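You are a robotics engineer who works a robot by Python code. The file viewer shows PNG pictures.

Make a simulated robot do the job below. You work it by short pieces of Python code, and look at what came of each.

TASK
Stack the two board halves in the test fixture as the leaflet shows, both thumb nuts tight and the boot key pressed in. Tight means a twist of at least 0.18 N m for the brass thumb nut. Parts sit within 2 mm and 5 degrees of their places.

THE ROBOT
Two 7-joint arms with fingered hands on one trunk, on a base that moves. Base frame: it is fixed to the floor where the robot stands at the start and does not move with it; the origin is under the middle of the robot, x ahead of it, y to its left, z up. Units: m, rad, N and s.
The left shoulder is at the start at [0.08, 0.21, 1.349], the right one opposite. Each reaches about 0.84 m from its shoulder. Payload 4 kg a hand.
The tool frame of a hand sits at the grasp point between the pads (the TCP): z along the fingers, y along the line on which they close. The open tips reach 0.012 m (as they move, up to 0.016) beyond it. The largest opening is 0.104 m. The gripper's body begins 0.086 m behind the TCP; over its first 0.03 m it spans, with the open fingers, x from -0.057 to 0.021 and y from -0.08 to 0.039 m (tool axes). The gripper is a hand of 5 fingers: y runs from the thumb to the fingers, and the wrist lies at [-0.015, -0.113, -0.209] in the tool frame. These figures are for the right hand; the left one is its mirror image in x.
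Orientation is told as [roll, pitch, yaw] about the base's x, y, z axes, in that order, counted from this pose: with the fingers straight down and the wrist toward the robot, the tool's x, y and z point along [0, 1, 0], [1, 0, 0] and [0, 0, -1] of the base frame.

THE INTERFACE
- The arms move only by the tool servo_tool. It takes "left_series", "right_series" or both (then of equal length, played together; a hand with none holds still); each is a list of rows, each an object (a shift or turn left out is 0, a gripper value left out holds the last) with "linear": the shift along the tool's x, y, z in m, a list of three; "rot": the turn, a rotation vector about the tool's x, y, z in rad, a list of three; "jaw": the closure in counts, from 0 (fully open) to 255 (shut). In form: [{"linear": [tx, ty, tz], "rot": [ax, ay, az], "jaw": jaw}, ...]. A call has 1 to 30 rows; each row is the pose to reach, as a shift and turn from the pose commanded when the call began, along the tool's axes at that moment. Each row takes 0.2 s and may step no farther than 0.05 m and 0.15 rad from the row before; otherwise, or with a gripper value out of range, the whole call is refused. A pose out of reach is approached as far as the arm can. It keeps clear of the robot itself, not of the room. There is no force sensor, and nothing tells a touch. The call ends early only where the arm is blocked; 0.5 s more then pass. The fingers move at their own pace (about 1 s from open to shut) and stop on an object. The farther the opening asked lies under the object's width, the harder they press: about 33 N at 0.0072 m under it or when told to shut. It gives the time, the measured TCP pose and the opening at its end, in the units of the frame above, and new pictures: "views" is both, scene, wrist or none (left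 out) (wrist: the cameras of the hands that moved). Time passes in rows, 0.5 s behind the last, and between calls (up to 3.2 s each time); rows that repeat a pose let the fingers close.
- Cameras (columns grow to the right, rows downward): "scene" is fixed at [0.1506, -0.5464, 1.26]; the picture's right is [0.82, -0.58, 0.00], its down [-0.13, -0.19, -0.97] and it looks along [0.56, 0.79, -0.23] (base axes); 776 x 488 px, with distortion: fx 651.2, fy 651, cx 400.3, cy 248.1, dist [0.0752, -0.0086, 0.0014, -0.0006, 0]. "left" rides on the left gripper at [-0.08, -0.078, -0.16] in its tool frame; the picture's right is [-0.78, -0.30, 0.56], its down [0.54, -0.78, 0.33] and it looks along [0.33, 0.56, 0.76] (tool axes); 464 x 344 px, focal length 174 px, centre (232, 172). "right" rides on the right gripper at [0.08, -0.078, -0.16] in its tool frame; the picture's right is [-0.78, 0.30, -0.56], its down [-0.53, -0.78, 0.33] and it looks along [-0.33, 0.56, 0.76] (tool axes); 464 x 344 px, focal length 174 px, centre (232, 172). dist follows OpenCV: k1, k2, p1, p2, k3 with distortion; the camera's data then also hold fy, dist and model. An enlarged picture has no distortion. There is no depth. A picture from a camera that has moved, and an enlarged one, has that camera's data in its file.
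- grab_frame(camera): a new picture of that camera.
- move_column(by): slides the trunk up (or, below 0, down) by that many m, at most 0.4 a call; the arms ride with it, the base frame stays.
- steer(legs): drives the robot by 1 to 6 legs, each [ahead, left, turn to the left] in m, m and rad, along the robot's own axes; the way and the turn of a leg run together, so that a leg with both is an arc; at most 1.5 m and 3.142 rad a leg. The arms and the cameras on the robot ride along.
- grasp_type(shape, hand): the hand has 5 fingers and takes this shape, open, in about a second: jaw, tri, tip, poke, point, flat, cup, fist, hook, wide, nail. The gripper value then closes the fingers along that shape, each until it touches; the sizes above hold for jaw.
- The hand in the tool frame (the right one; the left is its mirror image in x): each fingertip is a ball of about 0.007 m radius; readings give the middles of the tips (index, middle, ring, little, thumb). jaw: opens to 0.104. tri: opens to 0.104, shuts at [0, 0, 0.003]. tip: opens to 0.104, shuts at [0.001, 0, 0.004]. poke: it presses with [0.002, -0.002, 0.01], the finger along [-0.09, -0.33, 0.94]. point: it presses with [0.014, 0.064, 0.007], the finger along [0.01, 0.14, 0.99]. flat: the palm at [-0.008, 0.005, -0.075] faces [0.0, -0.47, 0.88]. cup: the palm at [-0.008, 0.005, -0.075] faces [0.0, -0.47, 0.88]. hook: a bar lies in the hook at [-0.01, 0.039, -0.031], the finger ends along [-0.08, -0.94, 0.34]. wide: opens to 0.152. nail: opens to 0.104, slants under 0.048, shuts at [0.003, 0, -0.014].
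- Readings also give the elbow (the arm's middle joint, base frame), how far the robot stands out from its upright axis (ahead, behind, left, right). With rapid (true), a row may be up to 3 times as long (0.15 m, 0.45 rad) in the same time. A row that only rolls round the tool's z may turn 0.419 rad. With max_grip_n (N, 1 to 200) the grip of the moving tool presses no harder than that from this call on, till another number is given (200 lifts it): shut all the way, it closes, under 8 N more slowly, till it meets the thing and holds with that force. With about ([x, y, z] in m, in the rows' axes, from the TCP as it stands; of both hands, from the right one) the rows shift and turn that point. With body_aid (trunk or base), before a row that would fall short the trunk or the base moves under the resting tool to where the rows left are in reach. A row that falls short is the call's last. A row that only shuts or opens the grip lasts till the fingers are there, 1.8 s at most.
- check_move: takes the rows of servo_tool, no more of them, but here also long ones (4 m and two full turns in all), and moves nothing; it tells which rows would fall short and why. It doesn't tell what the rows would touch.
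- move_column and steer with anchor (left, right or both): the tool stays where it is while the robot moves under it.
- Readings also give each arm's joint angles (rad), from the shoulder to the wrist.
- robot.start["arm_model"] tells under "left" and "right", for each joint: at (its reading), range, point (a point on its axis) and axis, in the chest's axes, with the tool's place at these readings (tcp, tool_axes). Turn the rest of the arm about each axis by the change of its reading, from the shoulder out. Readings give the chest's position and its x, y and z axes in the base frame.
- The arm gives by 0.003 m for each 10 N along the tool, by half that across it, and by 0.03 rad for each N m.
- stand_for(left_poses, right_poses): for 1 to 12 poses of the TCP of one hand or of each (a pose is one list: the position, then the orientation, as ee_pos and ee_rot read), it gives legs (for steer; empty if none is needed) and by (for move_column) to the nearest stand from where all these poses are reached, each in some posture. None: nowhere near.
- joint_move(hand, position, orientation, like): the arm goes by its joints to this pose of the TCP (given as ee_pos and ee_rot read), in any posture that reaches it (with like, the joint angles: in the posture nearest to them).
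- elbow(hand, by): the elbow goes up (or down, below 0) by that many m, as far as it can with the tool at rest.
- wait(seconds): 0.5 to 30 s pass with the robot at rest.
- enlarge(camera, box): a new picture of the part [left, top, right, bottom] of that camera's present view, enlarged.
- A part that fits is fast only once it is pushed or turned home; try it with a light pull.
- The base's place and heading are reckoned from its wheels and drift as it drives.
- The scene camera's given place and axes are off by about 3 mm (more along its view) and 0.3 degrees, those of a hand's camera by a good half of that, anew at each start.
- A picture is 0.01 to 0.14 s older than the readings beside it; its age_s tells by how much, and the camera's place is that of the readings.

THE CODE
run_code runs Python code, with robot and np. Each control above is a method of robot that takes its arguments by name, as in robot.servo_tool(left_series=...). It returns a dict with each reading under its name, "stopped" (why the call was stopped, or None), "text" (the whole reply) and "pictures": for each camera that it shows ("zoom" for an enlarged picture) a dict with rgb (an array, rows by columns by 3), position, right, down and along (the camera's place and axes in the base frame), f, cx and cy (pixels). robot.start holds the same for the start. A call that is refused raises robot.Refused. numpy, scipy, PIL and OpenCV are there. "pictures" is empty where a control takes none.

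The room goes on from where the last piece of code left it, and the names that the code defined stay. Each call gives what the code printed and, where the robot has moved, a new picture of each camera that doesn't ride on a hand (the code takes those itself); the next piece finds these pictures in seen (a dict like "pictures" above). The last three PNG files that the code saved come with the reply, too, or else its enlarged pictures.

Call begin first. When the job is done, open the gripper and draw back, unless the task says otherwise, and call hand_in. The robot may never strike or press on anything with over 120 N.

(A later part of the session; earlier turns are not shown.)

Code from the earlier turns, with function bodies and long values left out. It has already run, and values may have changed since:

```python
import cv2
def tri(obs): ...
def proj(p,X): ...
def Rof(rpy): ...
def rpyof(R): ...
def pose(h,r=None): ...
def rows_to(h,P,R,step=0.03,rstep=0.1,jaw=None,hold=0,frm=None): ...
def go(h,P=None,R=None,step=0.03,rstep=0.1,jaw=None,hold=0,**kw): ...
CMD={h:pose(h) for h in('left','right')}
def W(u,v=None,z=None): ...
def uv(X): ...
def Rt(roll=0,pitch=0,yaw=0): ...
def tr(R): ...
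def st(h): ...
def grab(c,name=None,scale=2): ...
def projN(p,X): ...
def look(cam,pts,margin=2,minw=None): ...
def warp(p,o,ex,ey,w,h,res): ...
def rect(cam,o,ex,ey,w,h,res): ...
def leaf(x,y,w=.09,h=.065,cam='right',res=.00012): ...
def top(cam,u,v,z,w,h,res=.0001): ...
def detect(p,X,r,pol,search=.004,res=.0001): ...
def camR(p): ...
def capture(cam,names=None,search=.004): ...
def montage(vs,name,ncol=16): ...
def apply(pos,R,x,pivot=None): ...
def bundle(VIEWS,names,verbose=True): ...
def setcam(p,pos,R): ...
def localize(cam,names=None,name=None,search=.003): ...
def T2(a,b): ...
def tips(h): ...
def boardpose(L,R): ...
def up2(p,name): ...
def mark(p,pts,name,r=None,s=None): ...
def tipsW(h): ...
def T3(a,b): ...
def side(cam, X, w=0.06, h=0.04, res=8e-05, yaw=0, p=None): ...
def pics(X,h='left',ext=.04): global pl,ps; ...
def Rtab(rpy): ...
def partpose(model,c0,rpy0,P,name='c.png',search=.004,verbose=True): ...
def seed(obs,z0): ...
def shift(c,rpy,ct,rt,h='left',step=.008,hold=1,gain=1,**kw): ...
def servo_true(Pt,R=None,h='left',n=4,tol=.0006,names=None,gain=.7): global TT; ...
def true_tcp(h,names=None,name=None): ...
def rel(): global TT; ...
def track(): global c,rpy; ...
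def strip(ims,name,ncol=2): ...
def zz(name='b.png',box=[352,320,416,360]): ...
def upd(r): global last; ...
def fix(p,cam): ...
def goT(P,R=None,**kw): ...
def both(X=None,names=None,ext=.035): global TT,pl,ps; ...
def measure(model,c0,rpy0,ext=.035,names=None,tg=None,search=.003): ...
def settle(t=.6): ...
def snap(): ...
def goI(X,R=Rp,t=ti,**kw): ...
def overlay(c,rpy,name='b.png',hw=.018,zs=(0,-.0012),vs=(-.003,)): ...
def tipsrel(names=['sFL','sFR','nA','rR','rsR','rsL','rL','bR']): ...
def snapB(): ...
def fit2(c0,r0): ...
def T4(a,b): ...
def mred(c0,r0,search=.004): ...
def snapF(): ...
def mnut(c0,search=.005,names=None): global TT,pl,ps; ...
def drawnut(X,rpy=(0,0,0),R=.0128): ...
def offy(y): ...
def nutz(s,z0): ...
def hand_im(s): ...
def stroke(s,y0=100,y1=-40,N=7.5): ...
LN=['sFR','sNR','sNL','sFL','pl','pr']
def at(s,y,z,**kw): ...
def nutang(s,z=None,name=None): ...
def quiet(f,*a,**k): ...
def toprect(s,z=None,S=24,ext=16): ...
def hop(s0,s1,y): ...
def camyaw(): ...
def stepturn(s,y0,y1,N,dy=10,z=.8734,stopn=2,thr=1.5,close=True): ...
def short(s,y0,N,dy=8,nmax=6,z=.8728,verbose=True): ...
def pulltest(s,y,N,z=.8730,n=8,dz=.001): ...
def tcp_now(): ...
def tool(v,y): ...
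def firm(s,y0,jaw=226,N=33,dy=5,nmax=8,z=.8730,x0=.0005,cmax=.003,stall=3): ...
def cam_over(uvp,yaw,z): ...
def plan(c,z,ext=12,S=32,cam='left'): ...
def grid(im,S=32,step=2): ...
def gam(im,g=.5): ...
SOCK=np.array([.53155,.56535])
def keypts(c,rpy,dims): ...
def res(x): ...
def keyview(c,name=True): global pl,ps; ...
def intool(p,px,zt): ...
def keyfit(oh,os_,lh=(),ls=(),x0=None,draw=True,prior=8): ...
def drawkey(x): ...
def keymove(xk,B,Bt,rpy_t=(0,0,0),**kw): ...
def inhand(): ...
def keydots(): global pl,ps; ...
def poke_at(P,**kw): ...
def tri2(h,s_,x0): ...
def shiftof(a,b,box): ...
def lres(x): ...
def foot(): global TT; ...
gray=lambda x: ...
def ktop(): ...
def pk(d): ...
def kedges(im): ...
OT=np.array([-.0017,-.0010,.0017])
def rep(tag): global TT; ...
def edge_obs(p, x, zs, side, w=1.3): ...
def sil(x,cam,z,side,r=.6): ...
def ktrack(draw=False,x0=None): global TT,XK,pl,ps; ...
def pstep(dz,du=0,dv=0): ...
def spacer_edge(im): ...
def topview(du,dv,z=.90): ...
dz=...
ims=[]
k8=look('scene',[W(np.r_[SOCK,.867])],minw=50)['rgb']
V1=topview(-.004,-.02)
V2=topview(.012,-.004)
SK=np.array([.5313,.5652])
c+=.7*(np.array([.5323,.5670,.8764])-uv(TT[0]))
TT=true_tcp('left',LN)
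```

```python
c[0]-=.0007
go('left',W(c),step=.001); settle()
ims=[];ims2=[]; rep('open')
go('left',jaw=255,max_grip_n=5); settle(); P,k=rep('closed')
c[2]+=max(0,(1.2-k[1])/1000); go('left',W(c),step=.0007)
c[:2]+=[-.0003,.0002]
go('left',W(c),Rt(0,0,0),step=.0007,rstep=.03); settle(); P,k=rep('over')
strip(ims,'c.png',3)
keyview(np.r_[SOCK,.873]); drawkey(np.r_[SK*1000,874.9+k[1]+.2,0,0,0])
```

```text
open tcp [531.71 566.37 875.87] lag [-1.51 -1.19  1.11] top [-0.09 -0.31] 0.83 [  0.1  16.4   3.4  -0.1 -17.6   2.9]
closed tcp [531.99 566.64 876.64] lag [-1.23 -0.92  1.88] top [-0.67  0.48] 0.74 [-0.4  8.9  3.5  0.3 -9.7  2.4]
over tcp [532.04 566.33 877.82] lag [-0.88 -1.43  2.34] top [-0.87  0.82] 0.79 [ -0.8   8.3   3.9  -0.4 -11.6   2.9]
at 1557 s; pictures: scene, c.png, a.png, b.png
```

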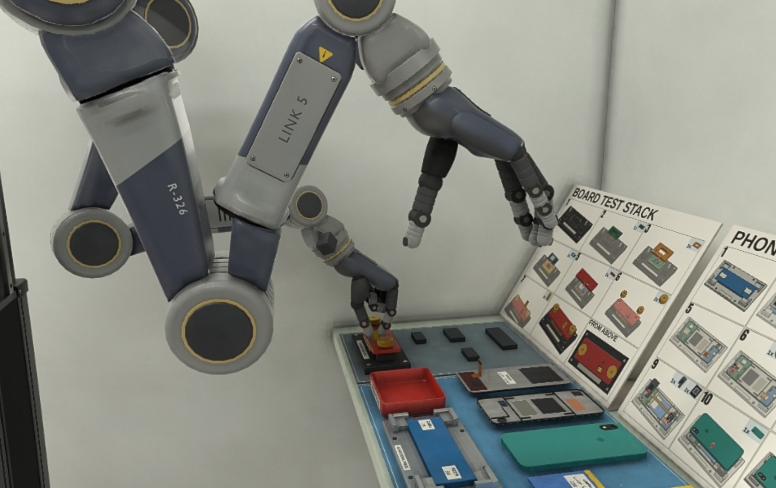

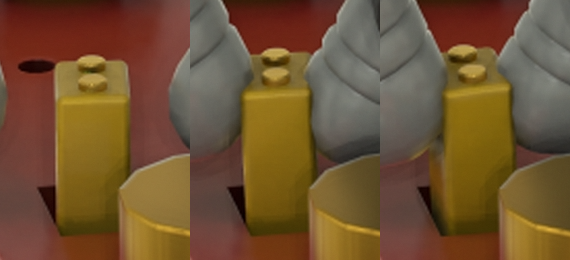

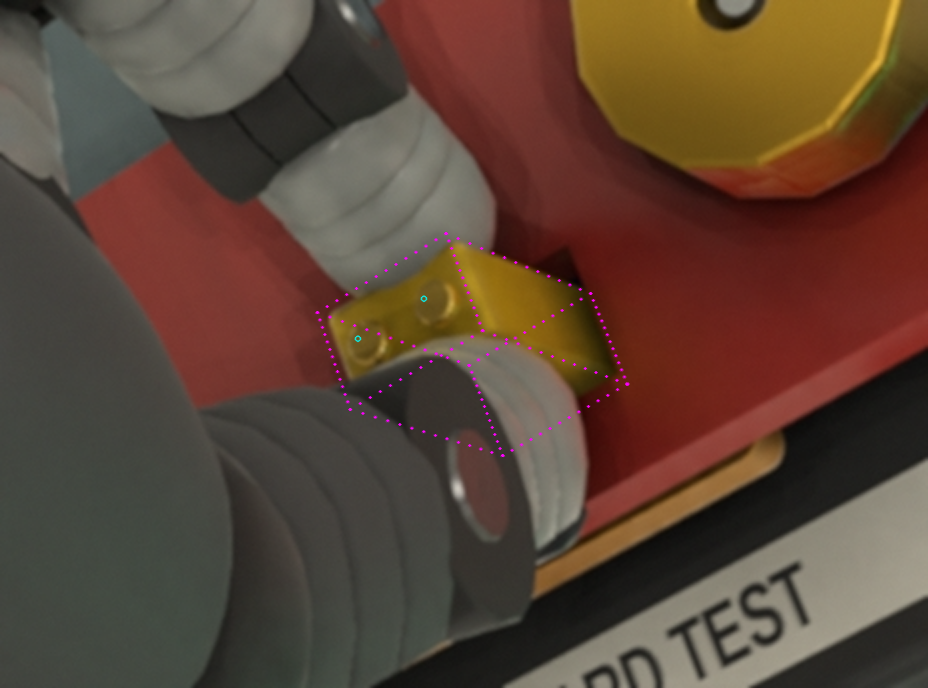

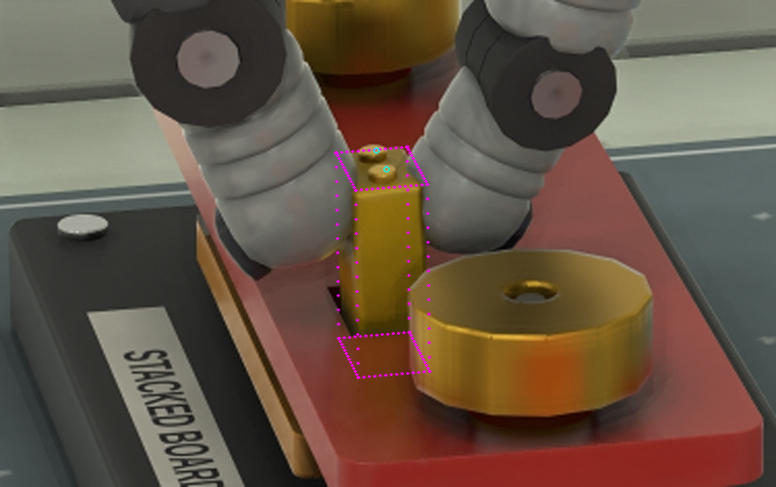

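```python
ims=[];ims2=[]
c[:2]+=[.0003,.0004]
for dz in(1,2,3,3.8,4.6):
    go('left',W(c-[0,0,.001*dz]),step=.0006); settle(); P,k=rep(dz)
    t=tips('left')
    if t[0,1]-t[4,1]<16.5 or P[2]-uv(CMD['left'][0])[2]>.0047: break
strip(ims,'c.png',7); dzp=dz
keyview(np.r_[SOCK,.873]); drawkey(np.r_[SK*1000,874.9,0,0,0])
```

```text
1 tcp [532.09 566.6  877.3 ] lag [-1.13 -1.56  2.82] top [-0.92  0.36] 0.79 [ -0.8   8.3   3.9  -0.4 -11.6   2.9]
2 tcp [532.06 567.01 876.47] lag [-1.16 -1.16  2.99] top [-1.03 -0.19] 0.82 [ -0.8   8.3   3.9  -0.4 -11.6   2.9]
3 tcp [532.08 567.05 876.41] lag [-1.14 -1.11  3.93] top [-0.77 -0.15] 0.84 [ -0.6   9.8   4.   -1.1 -10.6   3.3]
3.8 tcp [532.11 566.76 875.68] lag [-1.11 -1.4   4.  ] top [-0.7  -0.18] 0.85 [ -0.6   9.8   4.   -1.1 -10.6   3.3]
4.6 tcp [532.29 566.76 875.09] lag [-0.93 -1.4   4.22] top [-0.62 -0.18] 0.86 [ -0.7   8.    3.6   0.1 -10.6   3. ]
at 1563 s; pictures: scene, c.png, a.png, b.png
```

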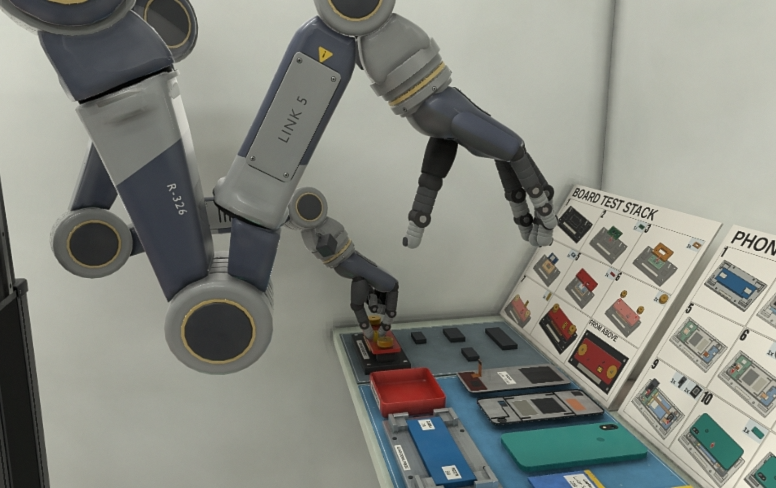

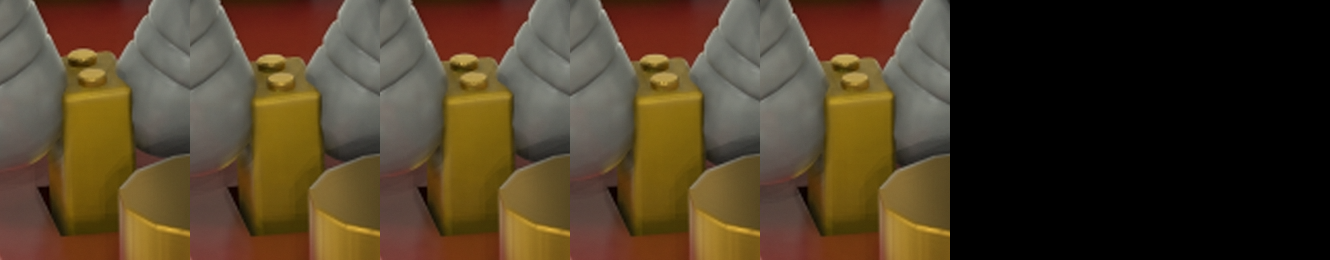

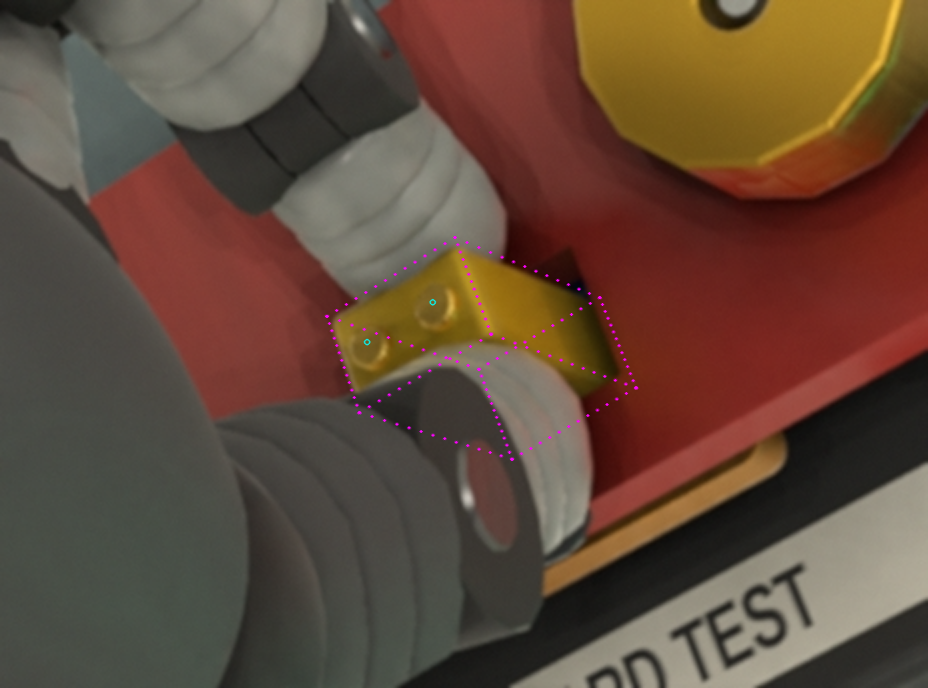

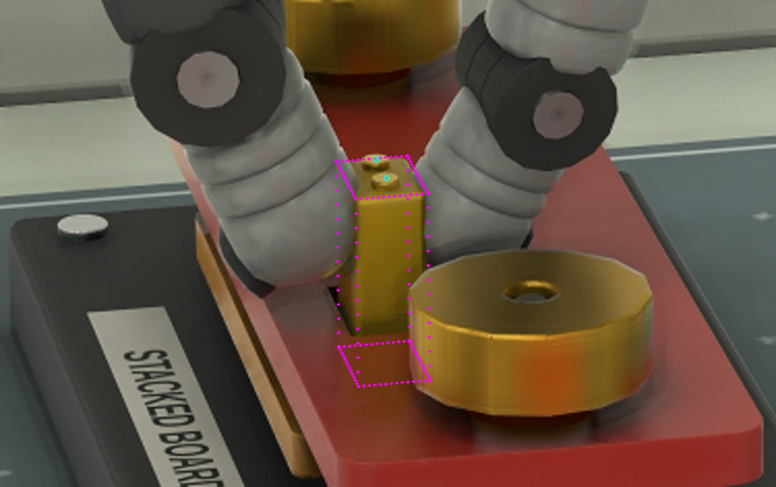

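```python
print(c, dzp, SK, SOCK, uv(CMD['left'][0]))
```

```text
[0.5332 0.5682 0.8755] 4.6 [0.5313 0.5652] [0.5315 0.5654] [0.5332 0.5682 0.8709]
at 1563 s; pictures: none, as the robot has not moved
```

```python
ims=[];ims2=[]
P,k=rep('now')
for dz in (5.2,5.8):
    go('left',W(c-[0,0,dz*.001]),step=.0007); settle(); dzp=dz
    P,k=rep('dz %.1f'%dz)
from PIL import Image
Image.fromarray(np.hstack(ims)).resize((len(ims)*380,520)).save('a.png')
Image.fromarray(np.hstack([cv2.resize(i,(464,344)) for i in ims2])).save('b.png')
```

```text
now tcp [532.29 566.76 875.1 ] lag [-0.93 -1.41  4.22] top [-0.62 -0.18] 0.86 [ -0.7   8.    3.6   0.1 -10.6   3. ]
dz 5.2 tcp [532.43 566.78 874.67] lag [-0.79 -1.38  4.39] top [-0.58 -0.18] 0.87 [ -0.7   8.    3.6   0.1 -10.6   3. ]
dz 5.8 tcp [532.49 566.84 874.66] lag [-0.73 -1.32  4.98] top [-0.54 -0.16] 0.87 [ -0.7   8.    3.6   0.1 -10.6   3. ]
at 1564 s; pictures: scene, a.png, b.png
```

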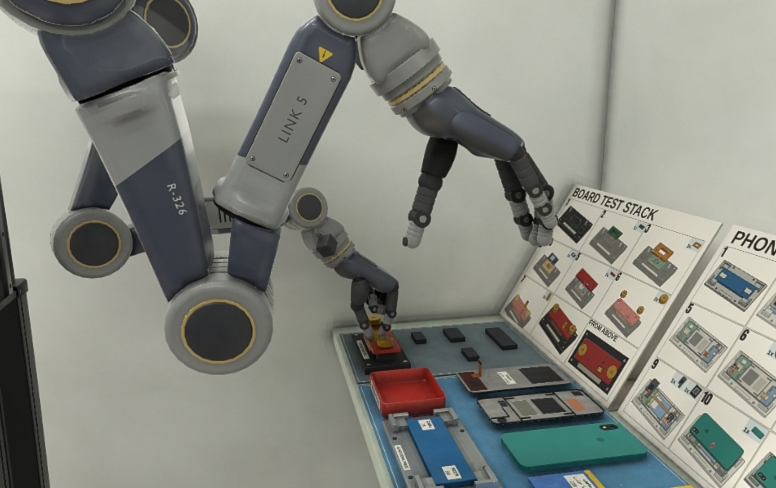

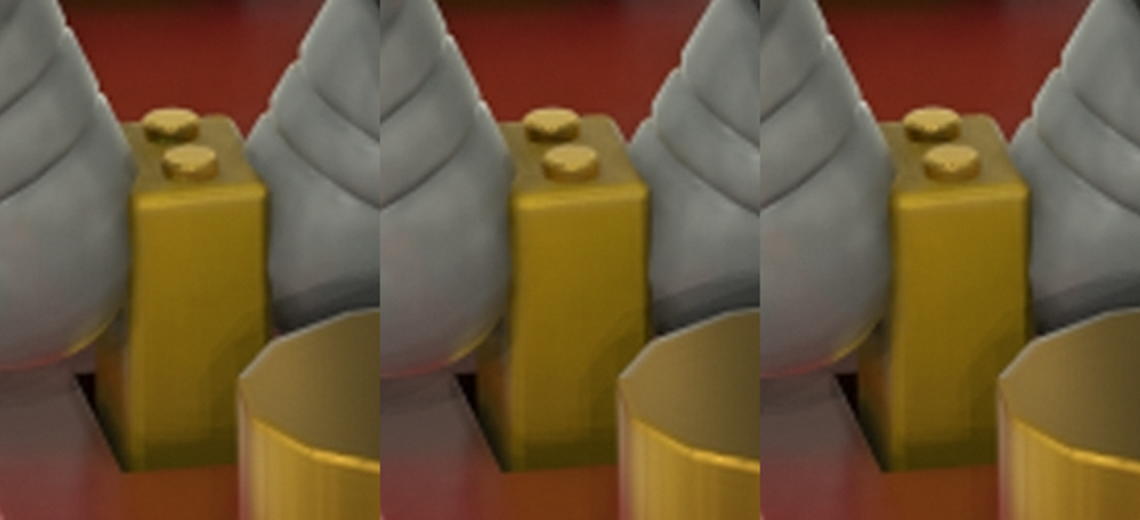

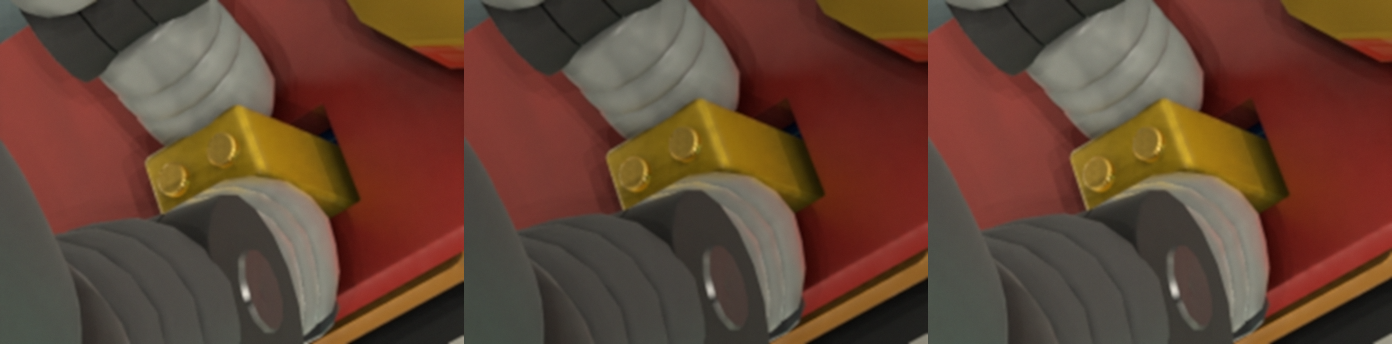

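```python
ims=[];ims2=[]
for dz in (6.3,6.8):
    go('left',W(c-[0,0,dz*.001]),step=.0007); settle(); dzp=dz
    P,k=rep('dz %.1f'%dz)
    if P[2]<.8733: break
Image.fromarray(np.hstack(ims)).resize((len(ims)*380,520)).save('a.png')
Image.fromarray(np.hstack([cv2.resize(i,(464,344)) for i in ims2])).save('b.png')
```

```text
dz 6.3 tcp [532.53 566.98 873.5 ] lag [-0.69 -1.19  4.32] top [-0.51 -0.14] 0.88 [ -0.7   8.    3.6   0.1 -10.6   3. ]
dz 6.8 tcp [532.54 566.99 873.52] lag [-0.68 -1.17  4.84] top [-0.48 -0.12] 0.88 [ -0.7   8.    3.6   0.1 -10.6   3. ]
at 1566 s; pictures: scene, a.png, b.png
```

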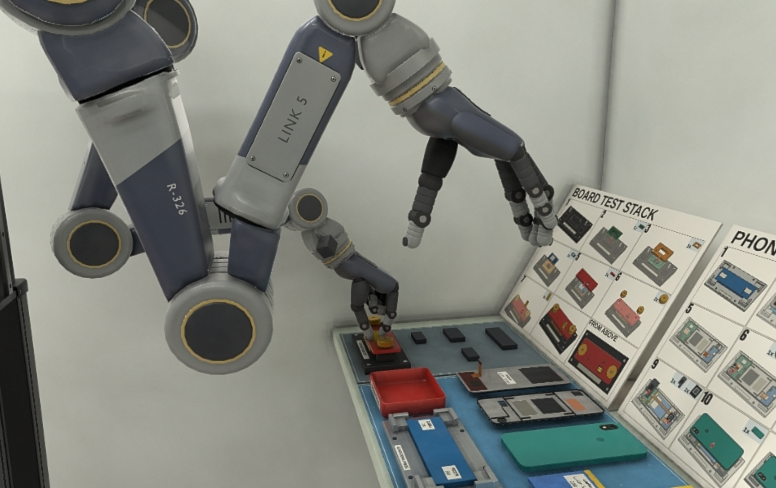

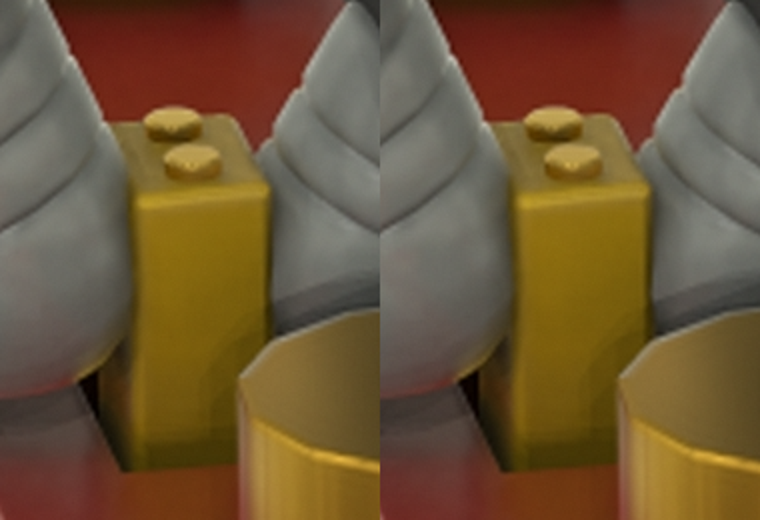

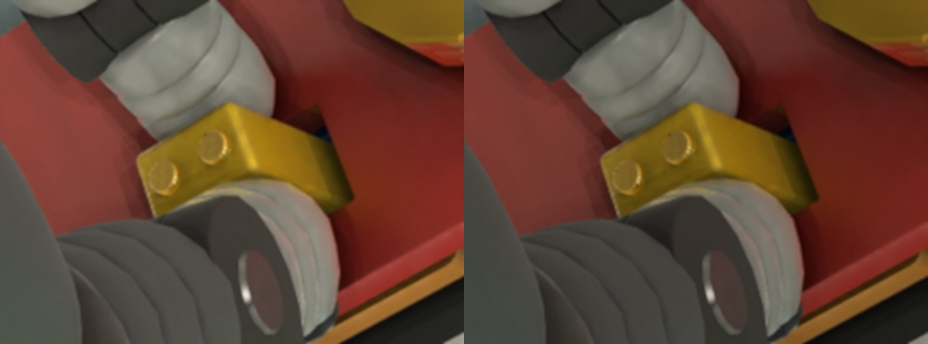

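```python
ims=[];ims2=[]
log=[]
for dz in (6.0,5.2,4.6,4.2,3.8,3.4):
    go('left',W(c-[0,0,dz*.001]),step=.0007); settle(); dzp=dz
    P,k=rep('dz %.1f'%dz); log.append((dz,P[2]*1000,k))
Image.fromarray(np.hstack(ims)).resize((len(ims)*260,356)).save('a.png')
Image.fromarray(np.hstack([cv2.resize(i,(464,344)) for i in ims2[::2]])).save('b.png')
```

```text
dz 6.0 tcp [532.41 567.13 873.64] lag [-0.81 -1.03  4.16] top [-0.58 -0.04] 0.88 [-0.7  8.   3.6 -1.7 -9.1  2.5]
dz 5.2 tcp [532.41 567.22 873.53] lag [-0.81 -0.94  3.26] top [-0.61 -0.03] 0.9 [-0.7  8.   3.6 -1.7 -9.1  2.5]
dz 4.6 tcp [532.04 566.57 873.98] lag [-1.18 -1.59  3.1 ] top [-0.79 -0.14] 0.88 [-1.1  8.2  4.8  0.2 -9.3  2.7]
dz 4.2 tcp [532.05 566.67 873.98] lag [-1.17 -1.49  2.7 ] top [-0.75 -0.27] 0.88 [-1.1  8.2  4.8  0.2 -9.3  2.7]
dz 3.8 tcp [532.05 566.68 874.  ] lag [-1.17 -1.48  2.32] top [-0.75 -0.26] 0.89 [-1.1  8.2  4.8  0.2 -9.3  2.7]
dz 3.4 tcp [532.06 566.68 873.98] lag [-1.16 -1.48  1.91] top [-0.75 -0.26] 0.89 [-1.1  8.2  4.8  0.2 -9.3  2.7]
at 1572 s; pictures: scene, a.png, b.png
```

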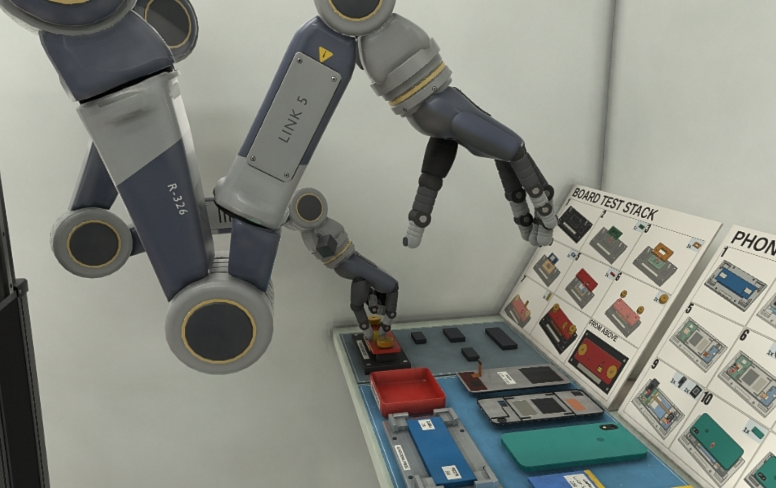

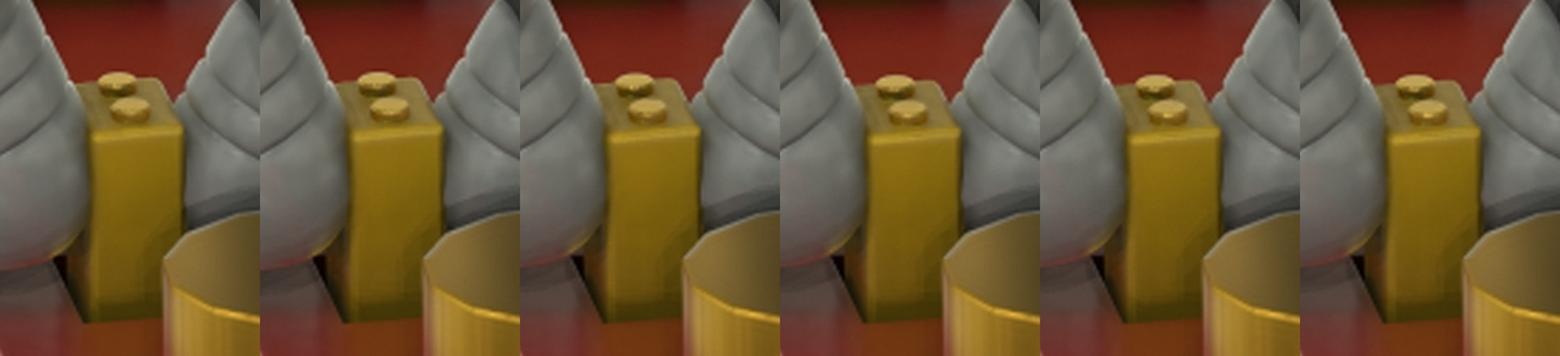

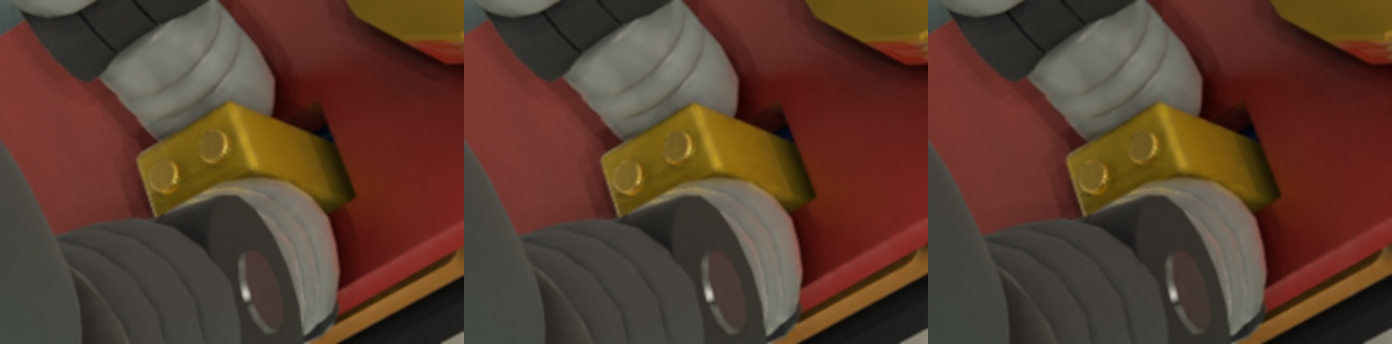

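```python
ims=[];ims2=[]
for dz in (3.1,2.8,2.5,2.2):
    go('left',W(c-[0,0,dz*.001]),step=.0007); settle(); dzp=dz
    P,k=rep('dz %.1f'%dz); log.append((dz,P[2]*1000,k))
Image.fromarray(np.hstack(ims)).resize((len(ims)*260,356)).save('a.png')
Image.fromarray(np.hstack([cv2.resize(i,(464,344)) for i in ims2[::2]])).save('b.png')
```

```text
dz 3.1 tcp [532.01 566.89 874.5 ] lag [-1.21 -1.27  2.12] top [-0.78 -0.08] 0.88 [-1.1  8.2  4.8  0.2 -9.3  2.7]
dz 2.8 tcp [532.08 566.88 874.52] lag [-1.14 -1.29  1.84] top [-0.75 -0.03] 0.89 [-1.1  8.2  4.8  0.2 -9.3  2.7]
dz 2.5 tcp [532.1  567.   874.95] lag [-1.12 -1.16  1.97] top [-0.75  0.26] 0.89 [-1.1  8.2  4.8  0.2 -9.3  2.7]
dz 2.2 tcp [532.08 567.05 874.96] lag [-1.14 -1.11  1.68] top [-0.75  0.27] 0.88 [-1.1  8.2  4.8  0.2 -9.3  2.7]
at 1576 s; pictures: scene, a.png, b.png
```

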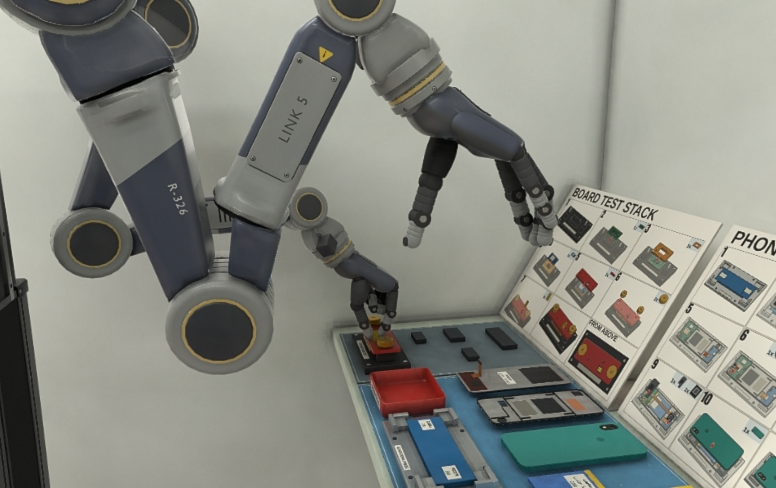

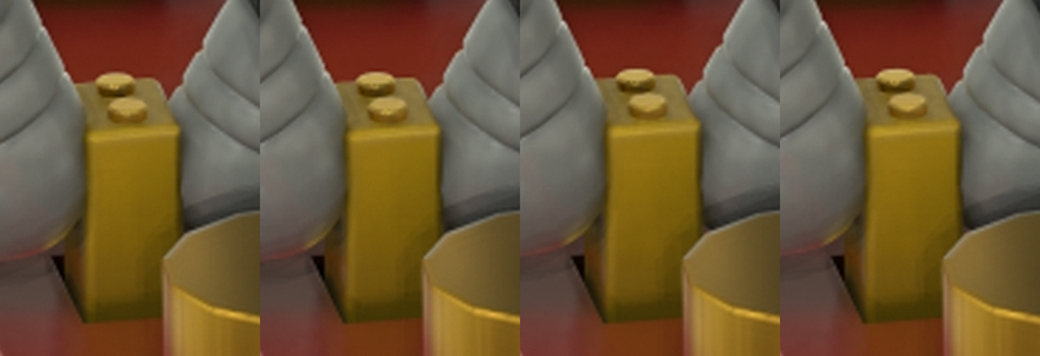

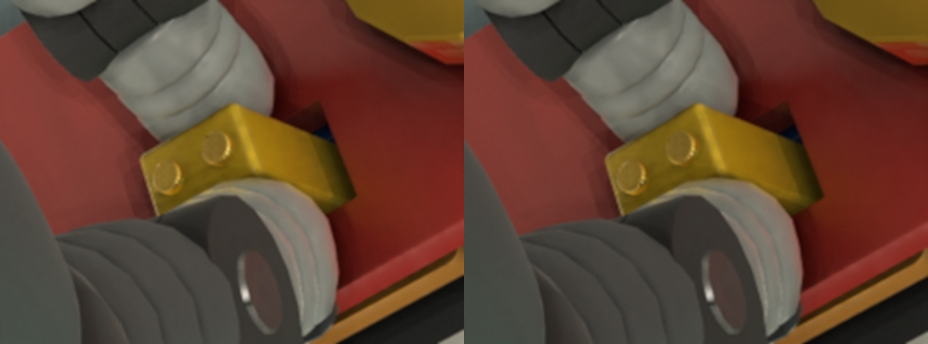

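```python
ims=[];ims2=[]
for dz in (1.9,1.6,1.3):
    go('left',W(c-[0,0,dz*.001]),step=.0007); settle(); dzp=dz
    P,k=rep('dz %.1f'%dz); log.append((dz,P[2]*1000,k))
    if (P[2]-uv(CMD['left'][0])[2])<.00115: break
Image.fromarray(np.hstack(ims)).resize((len(ims)*260,356)).save('a.png')
Image.fromarray(np.hstack([cv2.resize(i,(464,344)) for i in ims2])).save('b.png')
```

```text
dz 1.9 tcp [532.09 567.07 874.9 ] lag [-1.13 -1.09  1.32] top [-0.76  0.27] 0.88 [-1.1  8.2  4.8  0.2 -9.3  2.7]
dz 1.6 tcp [532.07 567.37 875.95] lag [-1.15 -0.79  2.08] top [-0.78  0.53] 0.86 [-1.1  8.2  4.8  0.2 -9.3  2.7]
dz 1.3 tcp [532.11 567.42 875.96] lag [-1.11 -0.74  1.78] top [-0.77  0.56] 0.86 [-1.1  8.2  4.8  0.2 -9.3  2.7]
at 1579 s; pictures: scene, a.png, b.png
```

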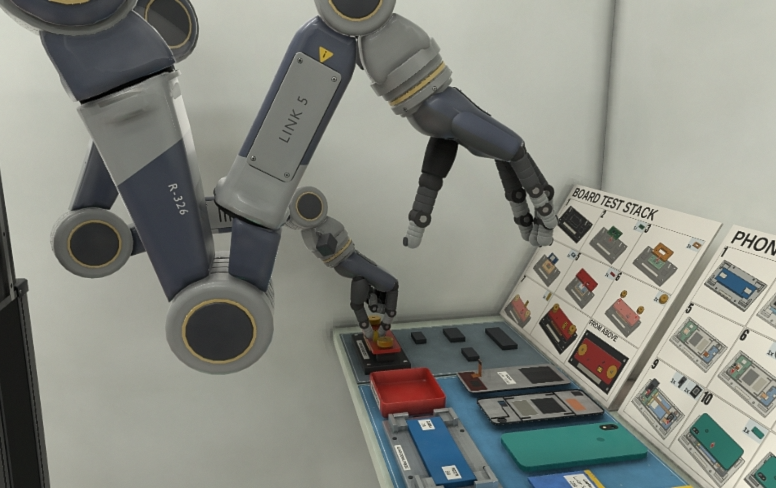

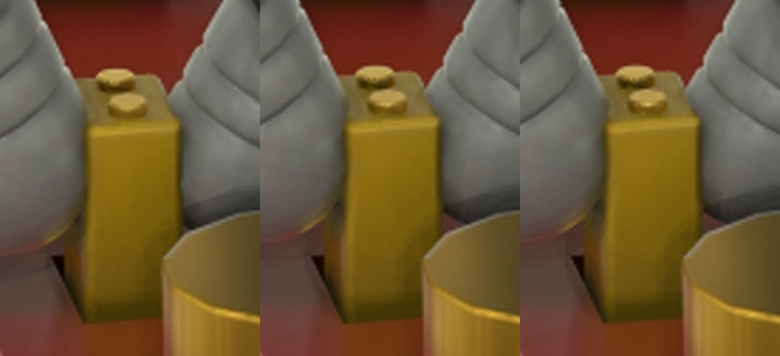

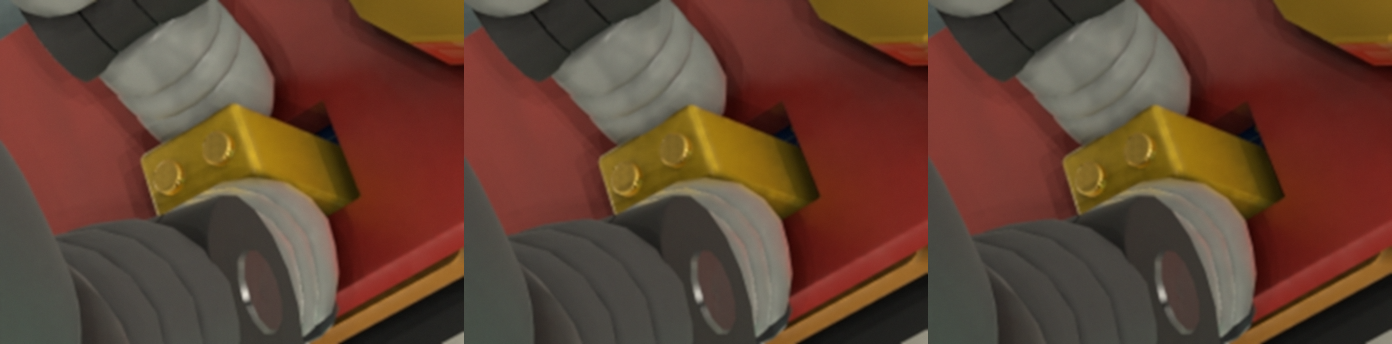

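```python
ims=[];ims2=[]
for dz in (1.0,0.7):
    go('left',W(c-[0,0,dz*.001]),step=.0007); settle(); dzp=dz
    P,k=rep('dz %.1f'%dz); log.append((dz,P[2]*1000,k))
    if (P[2]-uv(CMD['left'][0])[2])<.0013 or P[2]>.8763: break
Image.fromarray(np.hstack(ims)).resize((len(ims)*260,356)).save('a.png')
Image.fromarray(np.hstack([cv2.resize(i,(464,344)) for i in ims2])).save('b.png')
```

```text
dz 1.0 tcp [532.14 567.46 875.93] lag [-1.08 -0.7   1.45] top [-0.78  0.57] 0.87 [-1.1  8.2  4.8  0.2 -9.3  2.7]
dz 0.7 tcp [532.14 567.46 875.93] lag [-1.08 -0.7   1.15] top [-0.77  0.58] 0.87 [-1.1  8.2  4.8  0.2 -9.3  2.7]
at 1581 s; pictures: scene, a.png, b.png
```

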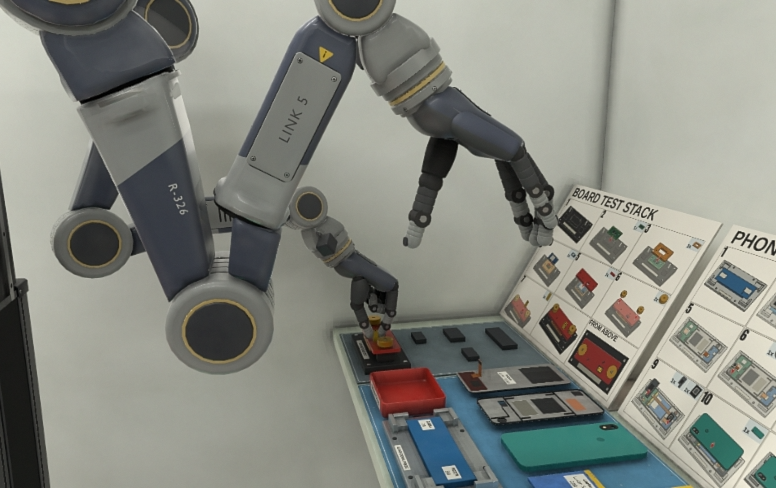

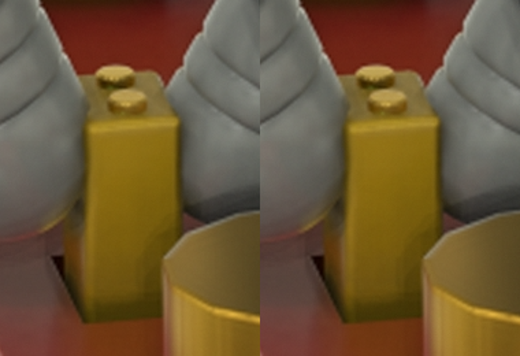

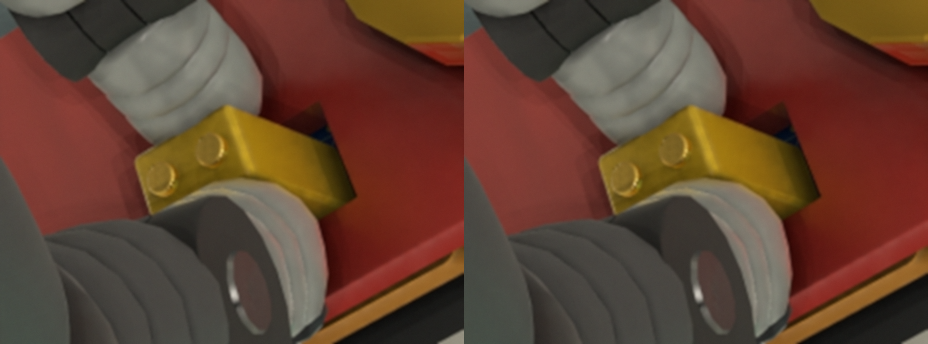

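```python
ims=[];ims2=[]
for dz in (2.0,3.2,4.4,5.2,5.9,6.5):
    go('left',W(c-[0,0,dz*.001]),step=.0007); settle(); dzp=dz
    P,k=rep('dz %.1f'%dz); log.append((dz,P[2]*1000,k))
    if P[2]<.8732 or (P[2]-uv(CMD['left'][0])[2])>.0048: break
Image.fromarray(np.hstack(ims)).resize((len(ims)*260,356)).save('a.png')
Image.fromarray(np.hstack([cv2.resize(i,(464,344)) for i in ims2[-3:]])).save('b.png')
```

```text
dz 2.0 tcp [532.19 567.55 875.71] lag [-1.03 -0.61  2.23] top [-0.76  0.55] 0.87 [-1.1  8.2  4.8  0.2 -9.3  2.7]
dz 3.2 tcp [532.72 567.44 874.51] lag [-0.5  -0.72  2.23] top [-0.17  0.03] 0.89 [-1.1  8.2  4.8 -0.1 -9.7  2.2]
dz 4.4 tcp [532.68 567.43 874.25] lag [-0.54 -0.74  3.17] top [-0.22  0.01] 0.91 [-1.1  8.2  4.8 -0.1 -9.7  2.2]
dz 5.2 tcp [532.82 567.44 873.75] lag [-0.4  -0.73  3.47] top [-0.22 -0.03] 0.89 [-0.6  8.1  3.3 -0.1 -9.7  2.2]
dz 5.9 tcp [532.87 567.43 873.43] lag [-0.35 -0.73  3.86] top [-0.21 -0.06] 0.88 [-0.6  8.1  3.3 -1.2 -9.7  3.4]
dz 6.5 tcp [532.54 567.53 873.15] lag [-0.68 -0.63  4.17] top [-0.39 -0.11] 0.88 [-0.6  8.1  3.3 -1.2 -9.7  3.4]
at 1589 s; pictures: scene, a.png, b.png
```

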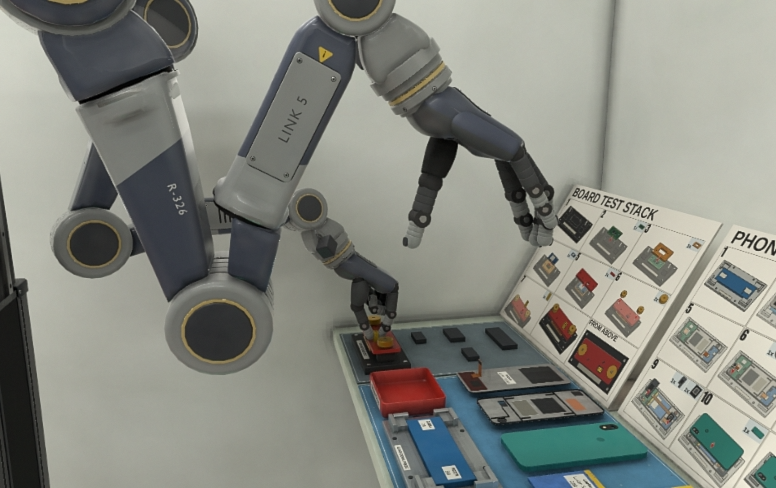

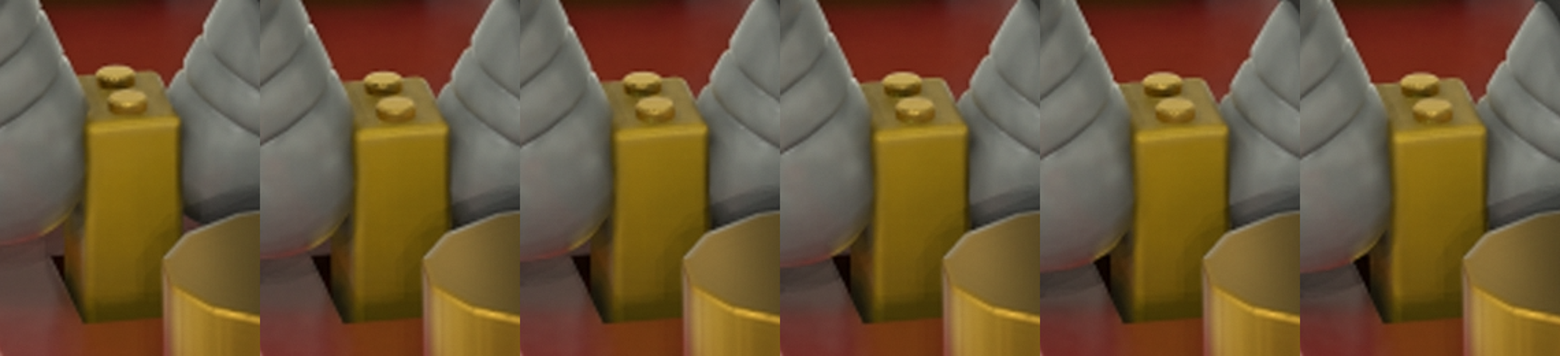

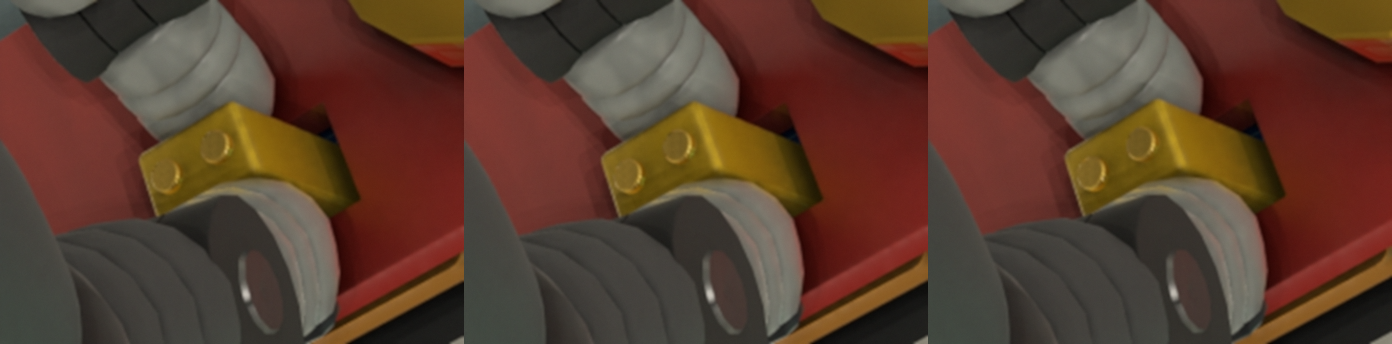

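```python
ims=[];ims2=[]
for dz in (7.0,7.3):
    go('left',W(c-[0,0,dz*.001]),step=.0007); settle(); dzp=dz
    P,k=rep('dz %.1f'%dz); log.append((dz,P[2]*1000,k))
    if P[2]<.8728 or (P[2]-uv(CMD['left'][0])[2])>.0048: break
for dz in (6.2,5.4):
    go('left',W(c-[0,0,dz*.001]),step=.0007); settle(); dzp=dz
    P,k=rep('dz %.1f'%dz)
Image.fromarray(np.hstack(ims)).resize((len(ims)*260,356)).save('a.png')
Image.fromarray(np.hstack([cv2.resize(i,(464,344)) for i in ims2[-3:]])).save('b.png')
```

```text
dz 7.0 tcp [532.46 567.51 873.14] lag [-0.76 -0.66  4.66] top [-0.45 -0.11] 0.89 [-0.6  8.1  3.3 -1.2 -9.7  3.4]
dz 7.3 tcp [532.4  567.5  873.15] lag [-0.82 -0.67  4.98] top [-0.5  -0.12] 0.89 [-0.6  8.1  3.3 -1.2 -9.7  3.4]
dz 6.2 tcp [532.63 567.36 873.03] lag [-0.59 -0.8   3.76] top [-0.42 -0.12] 0.88 [ -0.6   8.1   3.3   0.4 -10.7   3.6]
dz 5.4 tcp [532.5  567.48 873.32] lag [-0.72 -0.68  3.25] top [-0.48 -0.06] 0.88 [ -0.6   8.1   3.3   0.4 -10.7   3.6]
at 1593 s; pictures: scene, a.png, b.png
```

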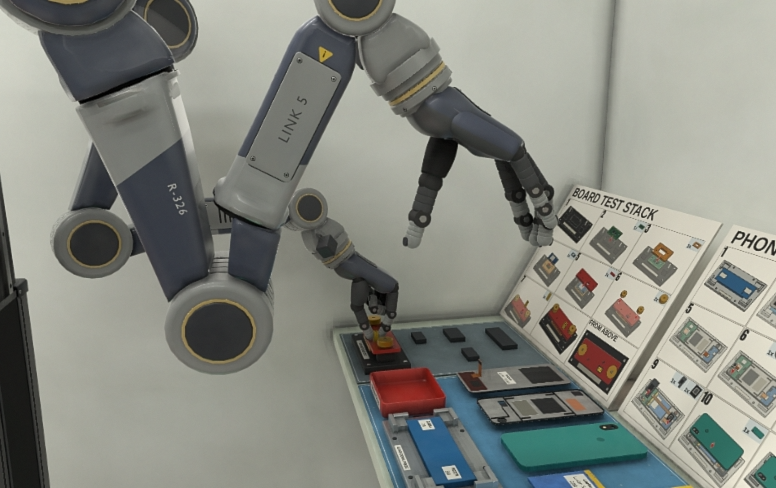

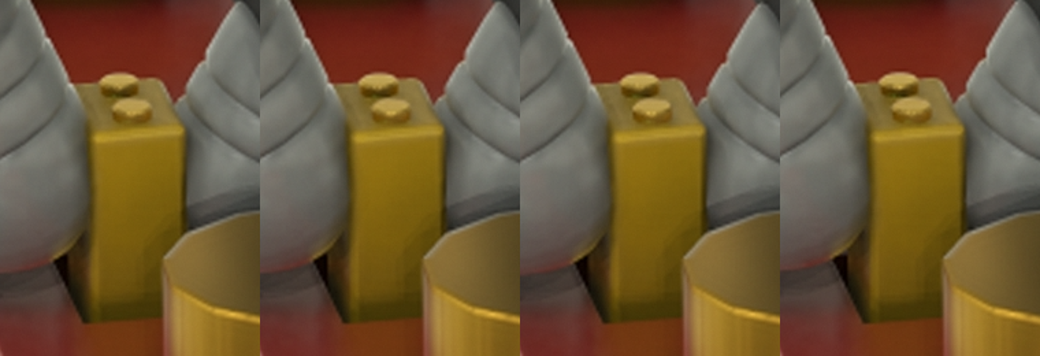

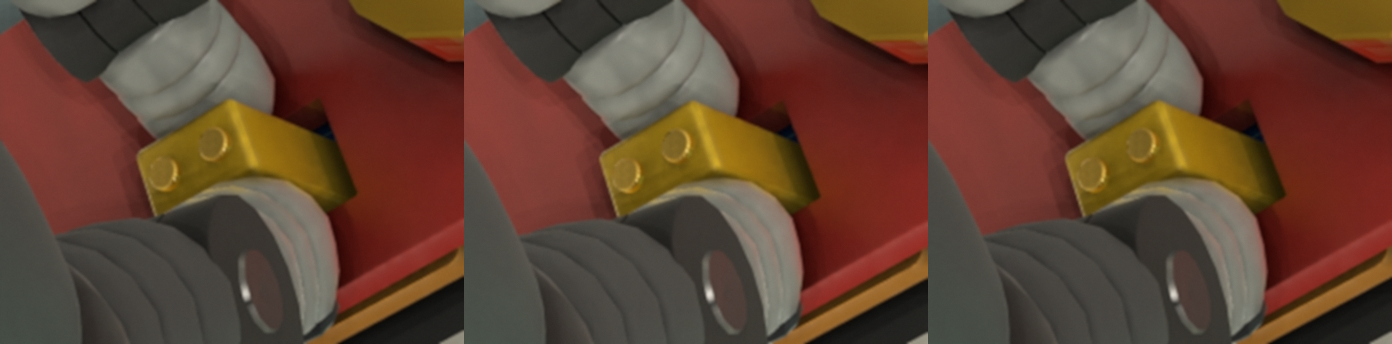

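```python
ims=[];ims2=[]
go('left',W(c-[0,0,.0048]),step=.0007); settle(); dzp=4.8
P,k=rep('dz 4.8')
go('left',jaw=212,hold=2); settle()
P,k=rep('open')
Image.fromarray(np.hstack(ims)).resize((len(ims)*380,520)).save('a.png')
Image.fromarray(np.hstack([cv2.resize(i,(464,344)) for i in ims2[-3:]])).save('b.png')
```

```text
dz 4.8 tcp [531.69 567.54 873.63] lag [-1.53 -0.62  2.95] top [-1.03 -0.08] 0.87 [ -1.6   8.8   5.3   0.4 -10.7   3.6]
open tcp [531.43 567.88 872.92] lag [-1.79 -0.28  2.24] top [-0.77 -0.03] 0.93 [ -1.   15.5   4.7   0.4 -15.5   2.8]
at 1596 s; pictures: scene, a.png, b.png
```

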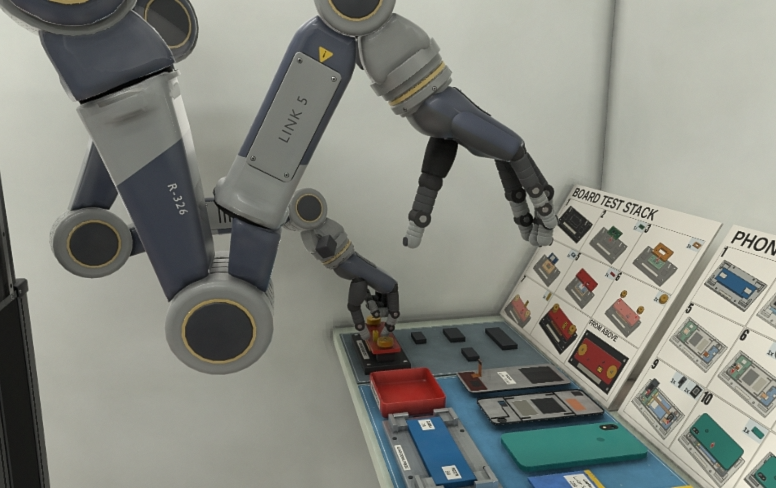

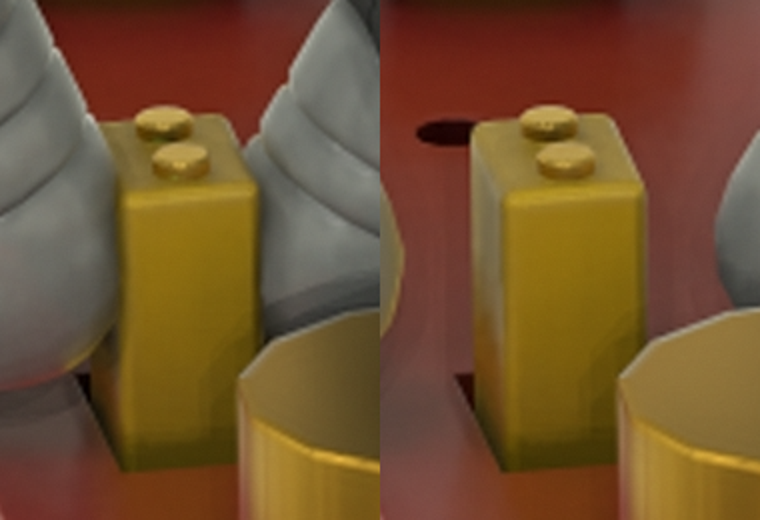

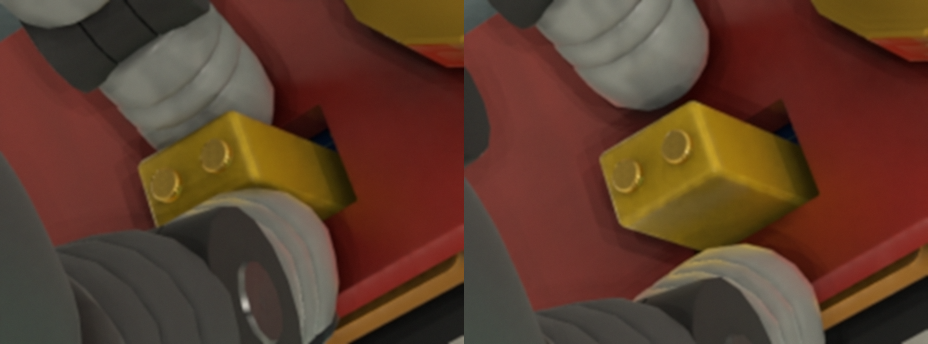

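```python
ims=[];ims2=[]
go('left',W(c-[0,0,.0020]),step=.001); settle(); dzp=2.0
P,k=rep('raised')
r=go('left',jaw=255,max_grip_n=1); settle()
P,k=rep('weak pinch')
r=go('left',jaw=255,hold=4); settle()
P,k=rep('weak pinch 2')
print(r['text'][:600])
Image.fromarray(np.hstack(ims)).resize((len(ims)*380,520)).save('a.png')
Image.fromarray(np.hstack([cv2.resize(i,(464,344)) for i in ims2[-3:]])).save('b.png')
```

```text
raised tcp [532.06 567.24 875.29] lag [-1.16 -0.92  1.82] top [-0.77 -0.03] 0.94 [ -1.   15.5   4.7   0.4 -15.5   2.8]
weak pinch tcp [532.15 567.22 875.28] lag [-1.06 -0.94  1.8 ] top [-0.96  0.12] 0.88 [ -0.6   8.8   3.7  -0.6 -11.4   2.1]
weak pinch 2 tcp [532.15 567.29 875.34] lag [-1.07 -0.88  1.86] top [-0.94  0.09] 0.88 [ -0.6   8.8   3.7  -0.6 -11.4   2.1]
t: 1600.4
left_ee_pos: [0.7072, 0.3201, 0.8748]
left_ee_rot: [-0.004, 0.0, -0.399]
left_finger_gap: 0.0055
left_shape: tip
left_fingertips: [[-0.0006, 0.0088, 0.0037], [0.0098, -0.0037, -0.0488], [0.0251, -0.0062, -0.0574], [0.036, -0.0082, -0.0635], [-0.0006, -0.0114, 0.0021]]
left_joint angles: [0.634, -0.29, -0.326, 1.838, 0.147, -0.955, -0.398]
left_elbow: [0.31, 0.3999, 1.0644]
right_ee_pos: [0.556, -0.0885, 1.1288]
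right_ee_rot: [0.001, 0.001, -0.391]
right_finger_gap: 0.1038
right_shape: jaw
right_fingertips: [[0.006, 0.0579, 0.0027], [-0.0113, 0.0585, 0.0044], [-0.0282, 0.0587, 0.0009]
at 1601 s; pictures: scene, a.png, b.png
```

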